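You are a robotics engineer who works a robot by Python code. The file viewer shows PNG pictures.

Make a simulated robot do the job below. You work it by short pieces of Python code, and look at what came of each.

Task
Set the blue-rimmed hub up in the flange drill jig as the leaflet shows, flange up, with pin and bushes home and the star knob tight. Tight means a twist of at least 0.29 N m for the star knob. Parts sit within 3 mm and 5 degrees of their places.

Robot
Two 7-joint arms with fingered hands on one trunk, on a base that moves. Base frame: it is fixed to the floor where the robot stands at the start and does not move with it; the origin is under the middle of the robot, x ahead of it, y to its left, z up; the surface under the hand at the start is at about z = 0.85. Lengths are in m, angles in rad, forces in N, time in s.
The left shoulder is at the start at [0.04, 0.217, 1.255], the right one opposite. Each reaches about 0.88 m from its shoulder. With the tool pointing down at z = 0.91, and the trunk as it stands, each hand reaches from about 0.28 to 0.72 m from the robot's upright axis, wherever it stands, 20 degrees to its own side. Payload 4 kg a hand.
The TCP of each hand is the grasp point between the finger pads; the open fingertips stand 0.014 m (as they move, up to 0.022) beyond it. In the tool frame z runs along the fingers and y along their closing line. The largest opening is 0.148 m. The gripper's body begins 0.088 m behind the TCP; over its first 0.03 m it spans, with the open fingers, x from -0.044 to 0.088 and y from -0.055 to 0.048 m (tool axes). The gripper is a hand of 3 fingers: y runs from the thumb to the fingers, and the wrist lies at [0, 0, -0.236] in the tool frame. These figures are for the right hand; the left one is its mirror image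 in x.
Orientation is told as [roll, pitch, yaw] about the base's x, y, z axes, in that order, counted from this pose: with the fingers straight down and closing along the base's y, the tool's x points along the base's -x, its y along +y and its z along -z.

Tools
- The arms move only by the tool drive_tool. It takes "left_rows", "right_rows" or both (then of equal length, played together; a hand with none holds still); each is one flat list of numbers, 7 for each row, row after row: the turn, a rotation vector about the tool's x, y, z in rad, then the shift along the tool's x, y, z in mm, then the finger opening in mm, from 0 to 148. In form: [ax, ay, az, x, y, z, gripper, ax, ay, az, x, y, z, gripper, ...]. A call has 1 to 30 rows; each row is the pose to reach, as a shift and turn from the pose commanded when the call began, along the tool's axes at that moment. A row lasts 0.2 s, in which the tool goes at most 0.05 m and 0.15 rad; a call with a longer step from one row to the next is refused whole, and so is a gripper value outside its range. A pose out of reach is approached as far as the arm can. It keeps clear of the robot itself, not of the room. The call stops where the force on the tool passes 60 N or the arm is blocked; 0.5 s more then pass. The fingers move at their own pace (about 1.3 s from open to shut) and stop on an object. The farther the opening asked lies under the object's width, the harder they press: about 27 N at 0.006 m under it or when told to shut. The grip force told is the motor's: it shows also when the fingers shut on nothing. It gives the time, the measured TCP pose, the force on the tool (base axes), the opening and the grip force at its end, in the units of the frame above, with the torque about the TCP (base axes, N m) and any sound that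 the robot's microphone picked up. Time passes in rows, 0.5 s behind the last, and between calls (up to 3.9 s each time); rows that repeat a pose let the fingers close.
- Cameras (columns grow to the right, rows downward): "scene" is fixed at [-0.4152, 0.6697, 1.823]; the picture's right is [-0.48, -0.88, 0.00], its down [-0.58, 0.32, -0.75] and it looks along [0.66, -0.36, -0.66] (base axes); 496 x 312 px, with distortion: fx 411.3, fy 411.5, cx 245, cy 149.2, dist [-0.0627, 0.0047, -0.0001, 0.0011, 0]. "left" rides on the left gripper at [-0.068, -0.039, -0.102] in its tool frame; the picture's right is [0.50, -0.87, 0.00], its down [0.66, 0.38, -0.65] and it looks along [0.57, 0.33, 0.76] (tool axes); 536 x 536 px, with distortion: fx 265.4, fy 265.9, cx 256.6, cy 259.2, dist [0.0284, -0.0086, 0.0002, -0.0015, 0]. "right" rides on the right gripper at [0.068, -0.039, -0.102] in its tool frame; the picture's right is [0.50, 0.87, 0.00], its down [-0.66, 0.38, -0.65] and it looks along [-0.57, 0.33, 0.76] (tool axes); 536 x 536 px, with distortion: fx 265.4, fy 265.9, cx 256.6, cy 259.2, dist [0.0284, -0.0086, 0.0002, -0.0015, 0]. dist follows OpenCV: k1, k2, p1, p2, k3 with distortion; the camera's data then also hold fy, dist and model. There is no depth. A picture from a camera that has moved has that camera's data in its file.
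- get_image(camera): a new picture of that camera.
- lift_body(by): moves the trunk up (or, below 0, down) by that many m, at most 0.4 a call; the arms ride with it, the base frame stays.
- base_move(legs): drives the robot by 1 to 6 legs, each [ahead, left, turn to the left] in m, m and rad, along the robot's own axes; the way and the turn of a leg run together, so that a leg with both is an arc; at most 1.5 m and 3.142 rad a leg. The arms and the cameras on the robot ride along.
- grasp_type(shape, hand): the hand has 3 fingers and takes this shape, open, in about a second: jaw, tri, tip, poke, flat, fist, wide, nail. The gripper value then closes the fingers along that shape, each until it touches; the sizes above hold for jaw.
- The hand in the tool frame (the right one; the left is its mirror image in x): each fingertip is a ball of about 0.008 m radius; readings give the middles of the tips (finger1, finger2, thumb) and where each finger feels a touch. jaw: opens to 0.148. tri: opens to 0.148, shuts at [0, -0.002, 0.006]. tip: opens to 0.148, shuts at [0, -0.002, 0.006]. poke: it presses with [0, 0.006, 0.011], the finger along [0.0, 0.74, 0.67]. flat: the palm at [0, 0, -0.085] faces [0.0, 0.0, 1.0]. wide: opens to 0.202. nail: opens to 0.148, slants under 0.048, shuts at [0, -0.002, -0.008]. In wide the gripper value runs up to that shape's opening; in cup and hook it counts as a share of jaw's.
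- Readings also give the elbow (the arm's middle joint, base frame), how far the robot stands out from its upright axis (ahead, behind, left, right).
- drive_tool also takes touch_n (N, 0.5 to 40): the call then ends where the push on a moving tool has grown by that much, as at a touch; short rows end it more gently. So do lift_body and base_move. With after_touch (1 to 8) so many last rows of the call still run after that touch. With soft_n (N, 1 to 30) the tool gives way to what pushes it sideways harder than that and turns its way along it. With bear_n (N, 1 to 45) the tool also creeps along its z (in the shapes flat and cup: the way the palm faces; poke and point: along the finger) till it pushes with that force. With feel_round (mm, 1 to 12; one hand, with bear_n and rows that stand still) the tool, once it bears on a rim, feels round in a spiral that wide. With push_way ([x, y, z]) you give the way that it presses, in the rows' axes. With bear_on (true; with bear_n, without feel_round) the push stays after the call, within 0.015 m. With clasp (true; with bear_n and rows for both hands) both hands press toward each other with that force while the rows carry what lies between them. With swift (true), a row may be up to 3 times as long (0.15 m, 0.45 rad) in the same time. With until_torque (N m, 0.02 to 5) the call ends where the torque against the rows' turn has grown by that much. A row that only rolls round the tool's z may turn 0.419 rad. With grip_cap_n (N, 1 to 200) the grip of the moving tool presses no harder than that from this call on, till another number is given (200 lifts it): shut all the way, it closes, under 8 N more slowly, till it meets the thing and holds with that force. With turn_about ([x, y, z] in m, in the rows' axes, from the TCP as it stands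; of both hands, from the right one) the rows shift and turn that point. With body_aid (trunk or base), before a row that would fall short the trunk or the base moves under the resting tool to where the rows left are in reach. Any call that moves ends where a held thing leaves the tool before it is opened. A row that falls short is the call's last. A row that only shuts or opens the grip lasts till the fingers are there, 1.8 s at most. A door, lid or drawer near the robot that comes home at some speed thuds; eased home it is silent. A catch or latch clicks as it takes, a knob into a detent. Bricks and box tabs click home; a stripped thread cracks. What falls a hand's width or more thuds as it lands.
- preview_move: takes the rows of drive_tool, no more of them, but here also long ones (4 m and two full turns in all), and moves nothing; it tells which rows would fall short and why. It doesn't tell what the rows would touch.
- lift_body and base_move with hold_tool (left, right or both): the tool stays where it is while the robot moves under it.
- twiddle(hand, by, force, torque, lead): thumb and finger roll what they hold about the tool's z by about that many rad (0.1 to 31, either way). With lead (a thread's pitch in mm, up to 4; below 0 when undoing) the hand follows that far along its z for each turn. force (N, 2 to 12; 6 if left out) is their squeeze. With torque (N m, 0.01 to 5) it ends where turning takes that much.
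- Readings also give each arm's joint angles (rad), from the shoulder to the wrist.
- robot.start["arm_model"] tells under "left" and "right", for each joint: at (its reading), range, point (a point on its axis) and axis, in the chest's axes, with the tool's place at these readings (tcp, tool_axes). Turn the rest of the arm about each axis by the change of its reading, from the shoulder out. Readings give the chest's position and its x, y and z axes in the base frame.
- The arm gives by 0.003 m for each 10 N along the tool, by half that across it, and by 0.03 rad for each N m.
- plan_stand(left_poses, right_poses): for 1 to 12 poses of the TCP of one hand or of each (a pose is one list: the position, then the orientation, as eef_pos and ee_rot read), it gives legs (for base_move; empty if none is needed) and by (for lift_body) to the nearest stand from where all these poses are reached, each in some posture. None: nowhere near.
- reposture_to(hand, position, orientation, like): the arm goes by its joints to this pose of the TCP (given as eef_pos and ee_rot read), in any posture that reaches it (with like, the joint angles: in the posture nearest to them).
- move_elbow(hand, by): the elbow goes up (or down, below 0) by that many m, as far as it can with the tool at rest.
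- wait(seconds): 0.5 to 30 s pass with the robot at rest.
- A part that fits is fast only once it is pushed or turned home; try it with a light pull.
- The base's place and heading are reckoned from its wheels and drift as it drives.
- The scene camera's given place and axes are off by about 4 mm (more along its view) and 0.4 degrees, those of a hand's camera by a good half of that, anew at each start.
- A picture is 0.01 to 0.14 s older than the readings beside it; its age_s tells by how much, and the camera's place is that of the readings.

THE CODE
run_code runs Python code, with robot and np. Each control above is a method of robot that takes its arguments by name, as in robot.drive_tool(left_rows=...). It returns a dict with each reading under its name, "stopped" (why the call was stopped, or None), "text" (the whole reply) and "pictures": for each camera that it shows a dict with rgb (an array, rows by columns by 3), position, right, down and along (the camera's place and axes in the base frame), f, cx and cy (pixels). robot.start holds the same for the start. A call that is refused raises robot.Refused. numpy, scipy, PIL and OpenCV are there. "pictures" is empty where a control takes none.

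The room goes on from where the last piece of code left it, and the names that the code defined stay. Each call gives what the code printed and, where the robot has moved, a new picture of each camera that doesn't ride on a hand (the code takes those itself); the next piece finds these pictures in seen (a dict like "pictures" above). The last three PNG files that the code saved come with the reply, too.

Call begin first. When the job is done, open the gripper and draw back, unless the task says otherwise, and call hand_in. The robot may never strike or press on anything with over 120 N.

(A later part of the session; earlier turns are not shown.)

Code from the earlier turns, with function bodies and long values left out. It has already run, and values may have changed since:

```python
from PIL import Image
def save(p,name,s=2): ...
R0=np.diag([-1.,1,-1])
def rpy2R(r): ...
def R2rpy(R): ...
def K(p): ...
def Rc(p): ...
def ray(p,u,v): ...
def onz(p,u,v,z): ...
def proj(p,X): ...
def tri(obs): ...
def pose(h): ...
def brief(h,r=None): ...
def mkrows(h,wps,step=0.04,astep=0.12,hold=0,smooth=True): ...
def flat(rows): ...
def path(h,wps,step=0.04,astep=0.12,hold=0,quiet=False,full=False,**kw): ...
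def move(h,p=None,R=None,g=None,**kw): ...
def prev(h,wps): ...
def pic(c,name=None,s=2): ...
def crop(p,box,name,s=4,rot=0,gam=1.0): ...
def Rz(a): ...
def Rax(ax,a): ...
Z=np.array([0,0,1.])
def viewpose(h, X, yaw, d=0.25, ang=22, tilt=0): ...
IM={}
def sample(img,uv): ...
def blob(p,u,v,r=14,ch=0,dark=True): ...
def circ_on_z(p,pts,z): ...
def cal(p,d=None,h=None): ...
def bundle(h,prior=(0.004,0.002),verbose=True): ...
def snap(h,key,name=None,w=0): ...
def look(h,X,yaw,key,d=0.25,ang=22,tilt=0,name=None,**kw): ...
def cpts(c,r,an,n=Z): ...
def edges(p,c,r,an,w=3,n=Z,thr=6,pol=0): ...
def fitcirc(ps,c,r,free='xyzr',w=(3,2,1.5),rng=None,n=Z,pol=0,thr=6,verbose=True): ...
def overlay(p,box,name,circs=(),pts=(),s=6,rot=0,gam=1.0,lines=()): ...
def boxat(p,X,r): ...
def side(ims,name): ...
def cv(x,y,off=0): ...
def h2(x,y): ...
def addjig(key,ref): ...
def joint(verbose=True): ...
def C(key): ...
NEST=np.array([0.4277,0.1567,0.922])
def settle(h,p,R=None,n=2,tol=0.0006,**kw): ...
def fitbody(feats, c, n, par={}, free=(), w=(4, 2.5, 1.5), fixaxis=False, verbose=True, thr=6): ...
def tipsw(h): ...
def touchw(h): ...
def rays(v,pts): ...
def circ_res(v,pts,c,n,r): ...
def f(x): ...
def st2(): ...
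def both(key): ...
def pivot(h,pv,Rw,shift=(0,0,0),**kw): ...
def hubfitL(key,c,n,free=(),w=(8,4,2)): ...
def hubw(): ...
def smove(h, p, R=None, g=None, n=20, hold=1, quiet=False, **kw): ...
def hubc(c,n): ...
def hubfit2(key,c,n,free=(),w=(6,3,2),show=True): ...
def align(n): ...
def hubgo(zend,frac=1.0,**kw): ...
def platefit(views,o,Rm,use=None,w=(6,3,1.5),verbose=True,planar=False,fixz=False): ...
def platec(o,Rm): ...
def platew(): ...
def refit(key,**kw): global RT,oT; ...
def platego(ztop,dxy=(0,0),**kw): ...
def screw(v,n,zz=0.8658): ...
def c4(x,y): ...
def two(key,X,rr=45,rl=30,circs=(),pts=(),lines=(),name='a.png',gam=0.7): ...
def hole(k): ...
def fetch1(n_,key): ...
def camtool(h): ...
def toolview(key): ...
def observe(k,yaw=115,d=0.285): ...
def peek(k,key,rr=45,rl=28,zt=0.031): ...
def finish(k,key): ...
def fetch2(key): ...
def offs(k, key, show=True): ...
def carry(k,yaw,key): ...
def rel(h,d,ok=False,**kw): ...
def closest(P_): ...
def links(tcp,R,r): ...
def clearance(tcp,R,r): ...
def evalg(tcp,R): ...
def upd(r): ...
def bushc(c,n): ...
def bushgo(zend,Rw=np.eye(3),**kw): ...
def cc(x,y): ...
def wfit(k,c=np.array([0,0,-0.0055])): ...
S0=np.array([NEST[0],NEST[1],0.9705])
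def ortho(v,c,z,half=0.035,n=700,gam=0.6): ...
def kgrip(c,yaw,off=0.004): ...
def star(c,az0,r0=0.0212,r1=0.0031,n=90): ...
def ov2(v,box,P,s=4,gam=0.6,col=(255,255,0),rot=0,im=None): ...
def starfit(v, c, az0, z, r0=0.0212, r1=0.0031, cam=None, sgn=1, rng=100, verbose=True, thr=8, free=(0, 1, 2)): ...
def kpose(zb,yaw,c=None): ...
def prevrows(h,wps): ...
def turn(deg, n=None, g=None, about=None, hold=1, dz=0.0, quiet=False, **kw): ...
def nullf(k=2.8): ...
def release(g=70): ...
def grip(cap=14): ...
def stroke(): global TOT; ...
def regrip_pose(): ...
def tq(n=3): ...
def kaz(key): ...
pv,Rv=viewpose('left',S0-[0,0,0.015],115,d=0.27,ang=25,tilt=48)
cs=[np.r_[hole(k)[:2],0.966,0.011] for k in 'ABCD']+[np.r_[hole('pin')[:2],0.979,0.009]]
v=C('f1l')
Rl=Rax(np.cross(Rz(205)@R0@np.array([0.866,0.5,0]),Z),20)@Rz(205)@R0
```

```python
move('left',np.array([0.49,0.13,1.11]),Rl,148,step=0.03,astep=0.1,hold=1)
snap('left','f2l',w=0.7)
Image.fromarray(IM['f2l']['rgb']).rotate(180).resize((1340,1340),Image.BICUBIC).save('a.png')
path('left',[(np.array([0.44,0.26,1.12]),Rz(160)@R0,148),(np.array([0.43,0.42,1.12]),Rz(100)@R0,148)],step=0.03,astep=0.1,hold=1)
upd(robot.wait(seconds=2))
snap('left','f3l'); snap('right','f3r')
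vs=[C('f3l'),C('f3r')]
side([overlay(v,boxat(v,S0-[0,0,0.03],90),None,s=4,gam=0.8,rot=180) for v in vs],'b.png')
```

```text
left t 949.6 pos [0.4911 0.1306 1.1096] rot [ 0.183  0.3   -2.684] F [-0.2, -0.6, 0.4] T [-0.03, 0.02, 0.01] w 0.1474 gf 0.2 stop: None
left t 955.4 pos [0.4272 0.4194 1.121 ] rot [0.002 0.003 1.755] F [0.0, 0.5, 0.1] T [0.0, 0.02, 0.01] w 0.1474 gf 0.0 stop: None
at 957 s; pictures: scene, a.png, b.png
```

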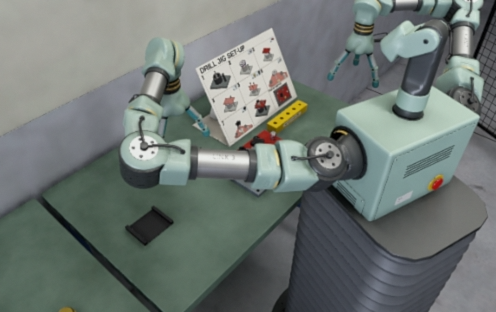

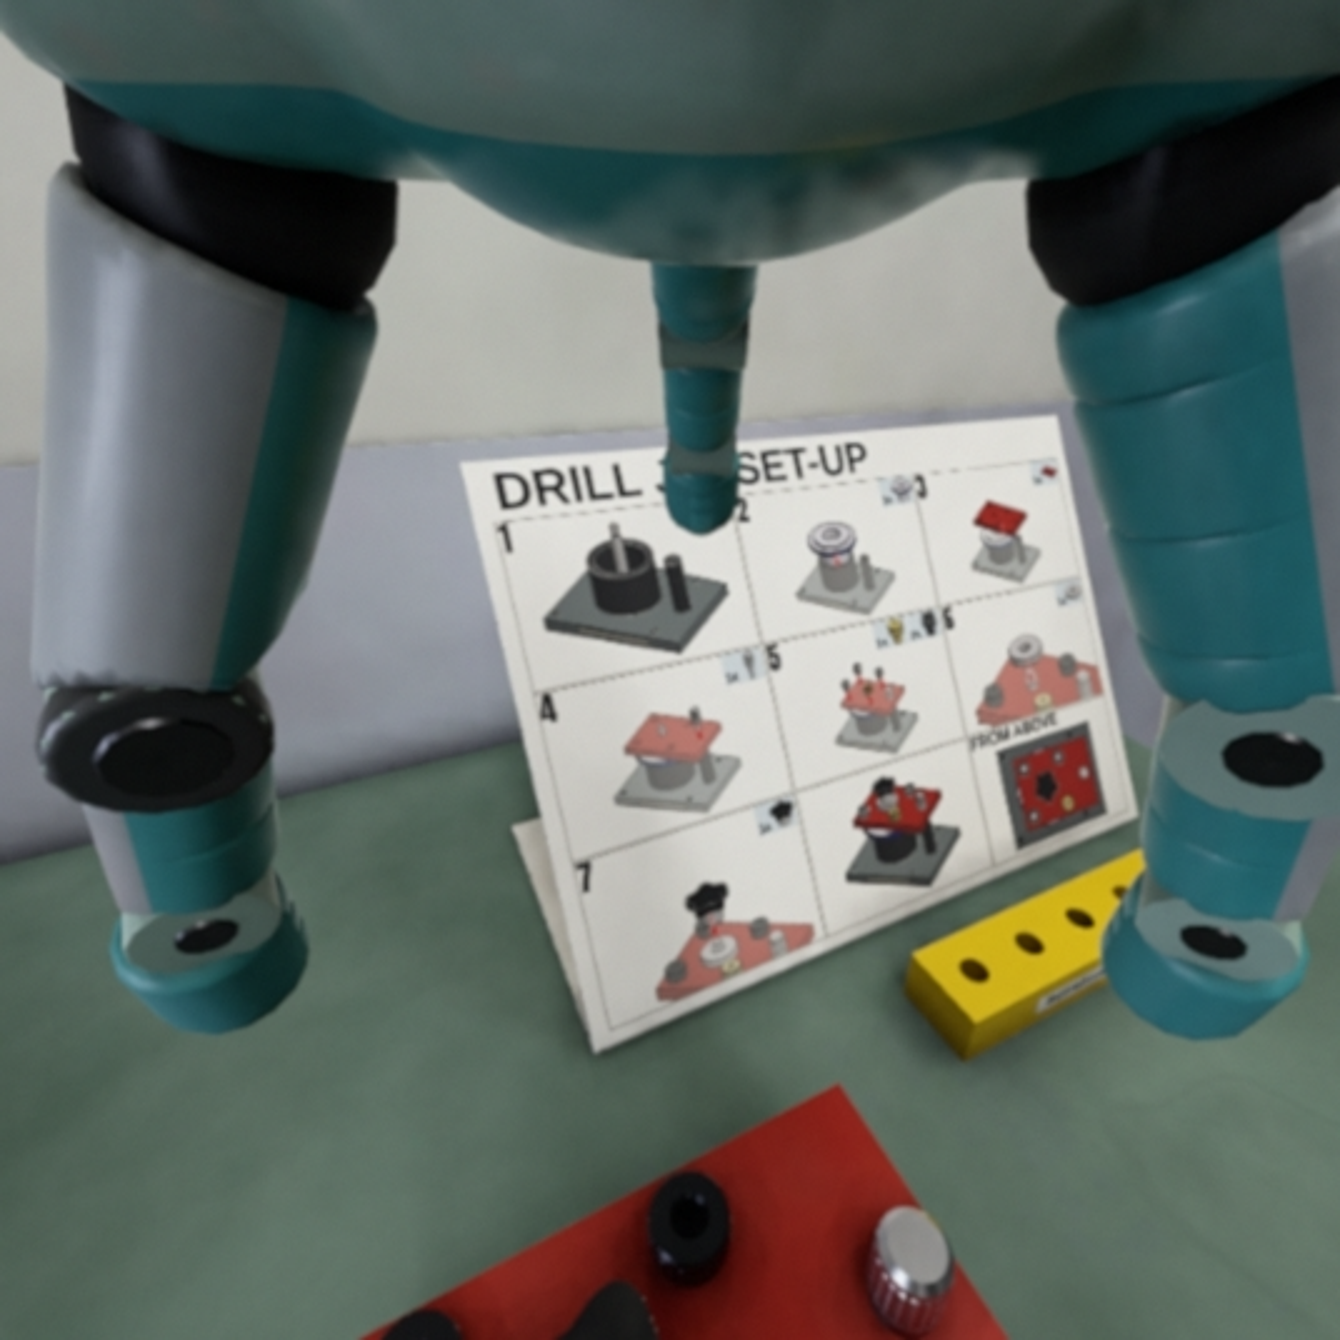

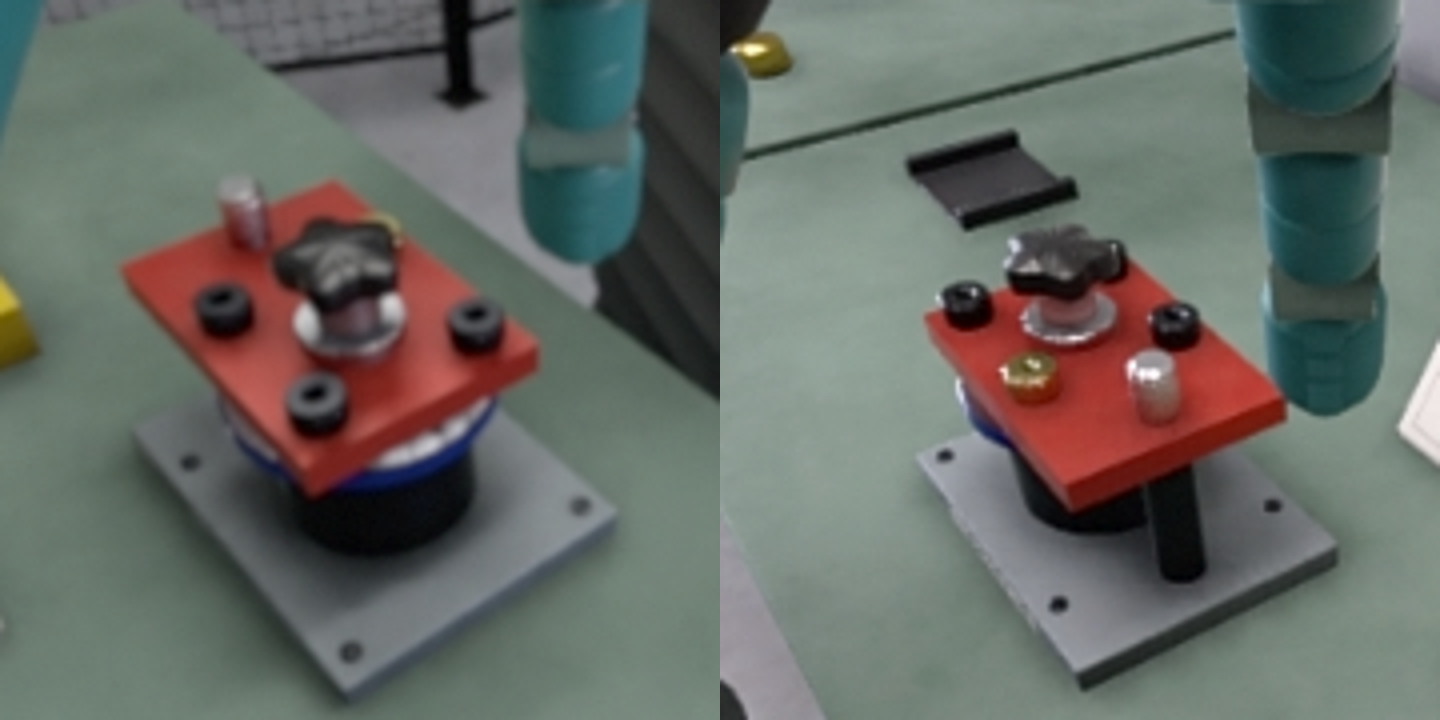

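Request:
hand_in()

```text
Handed in.
```

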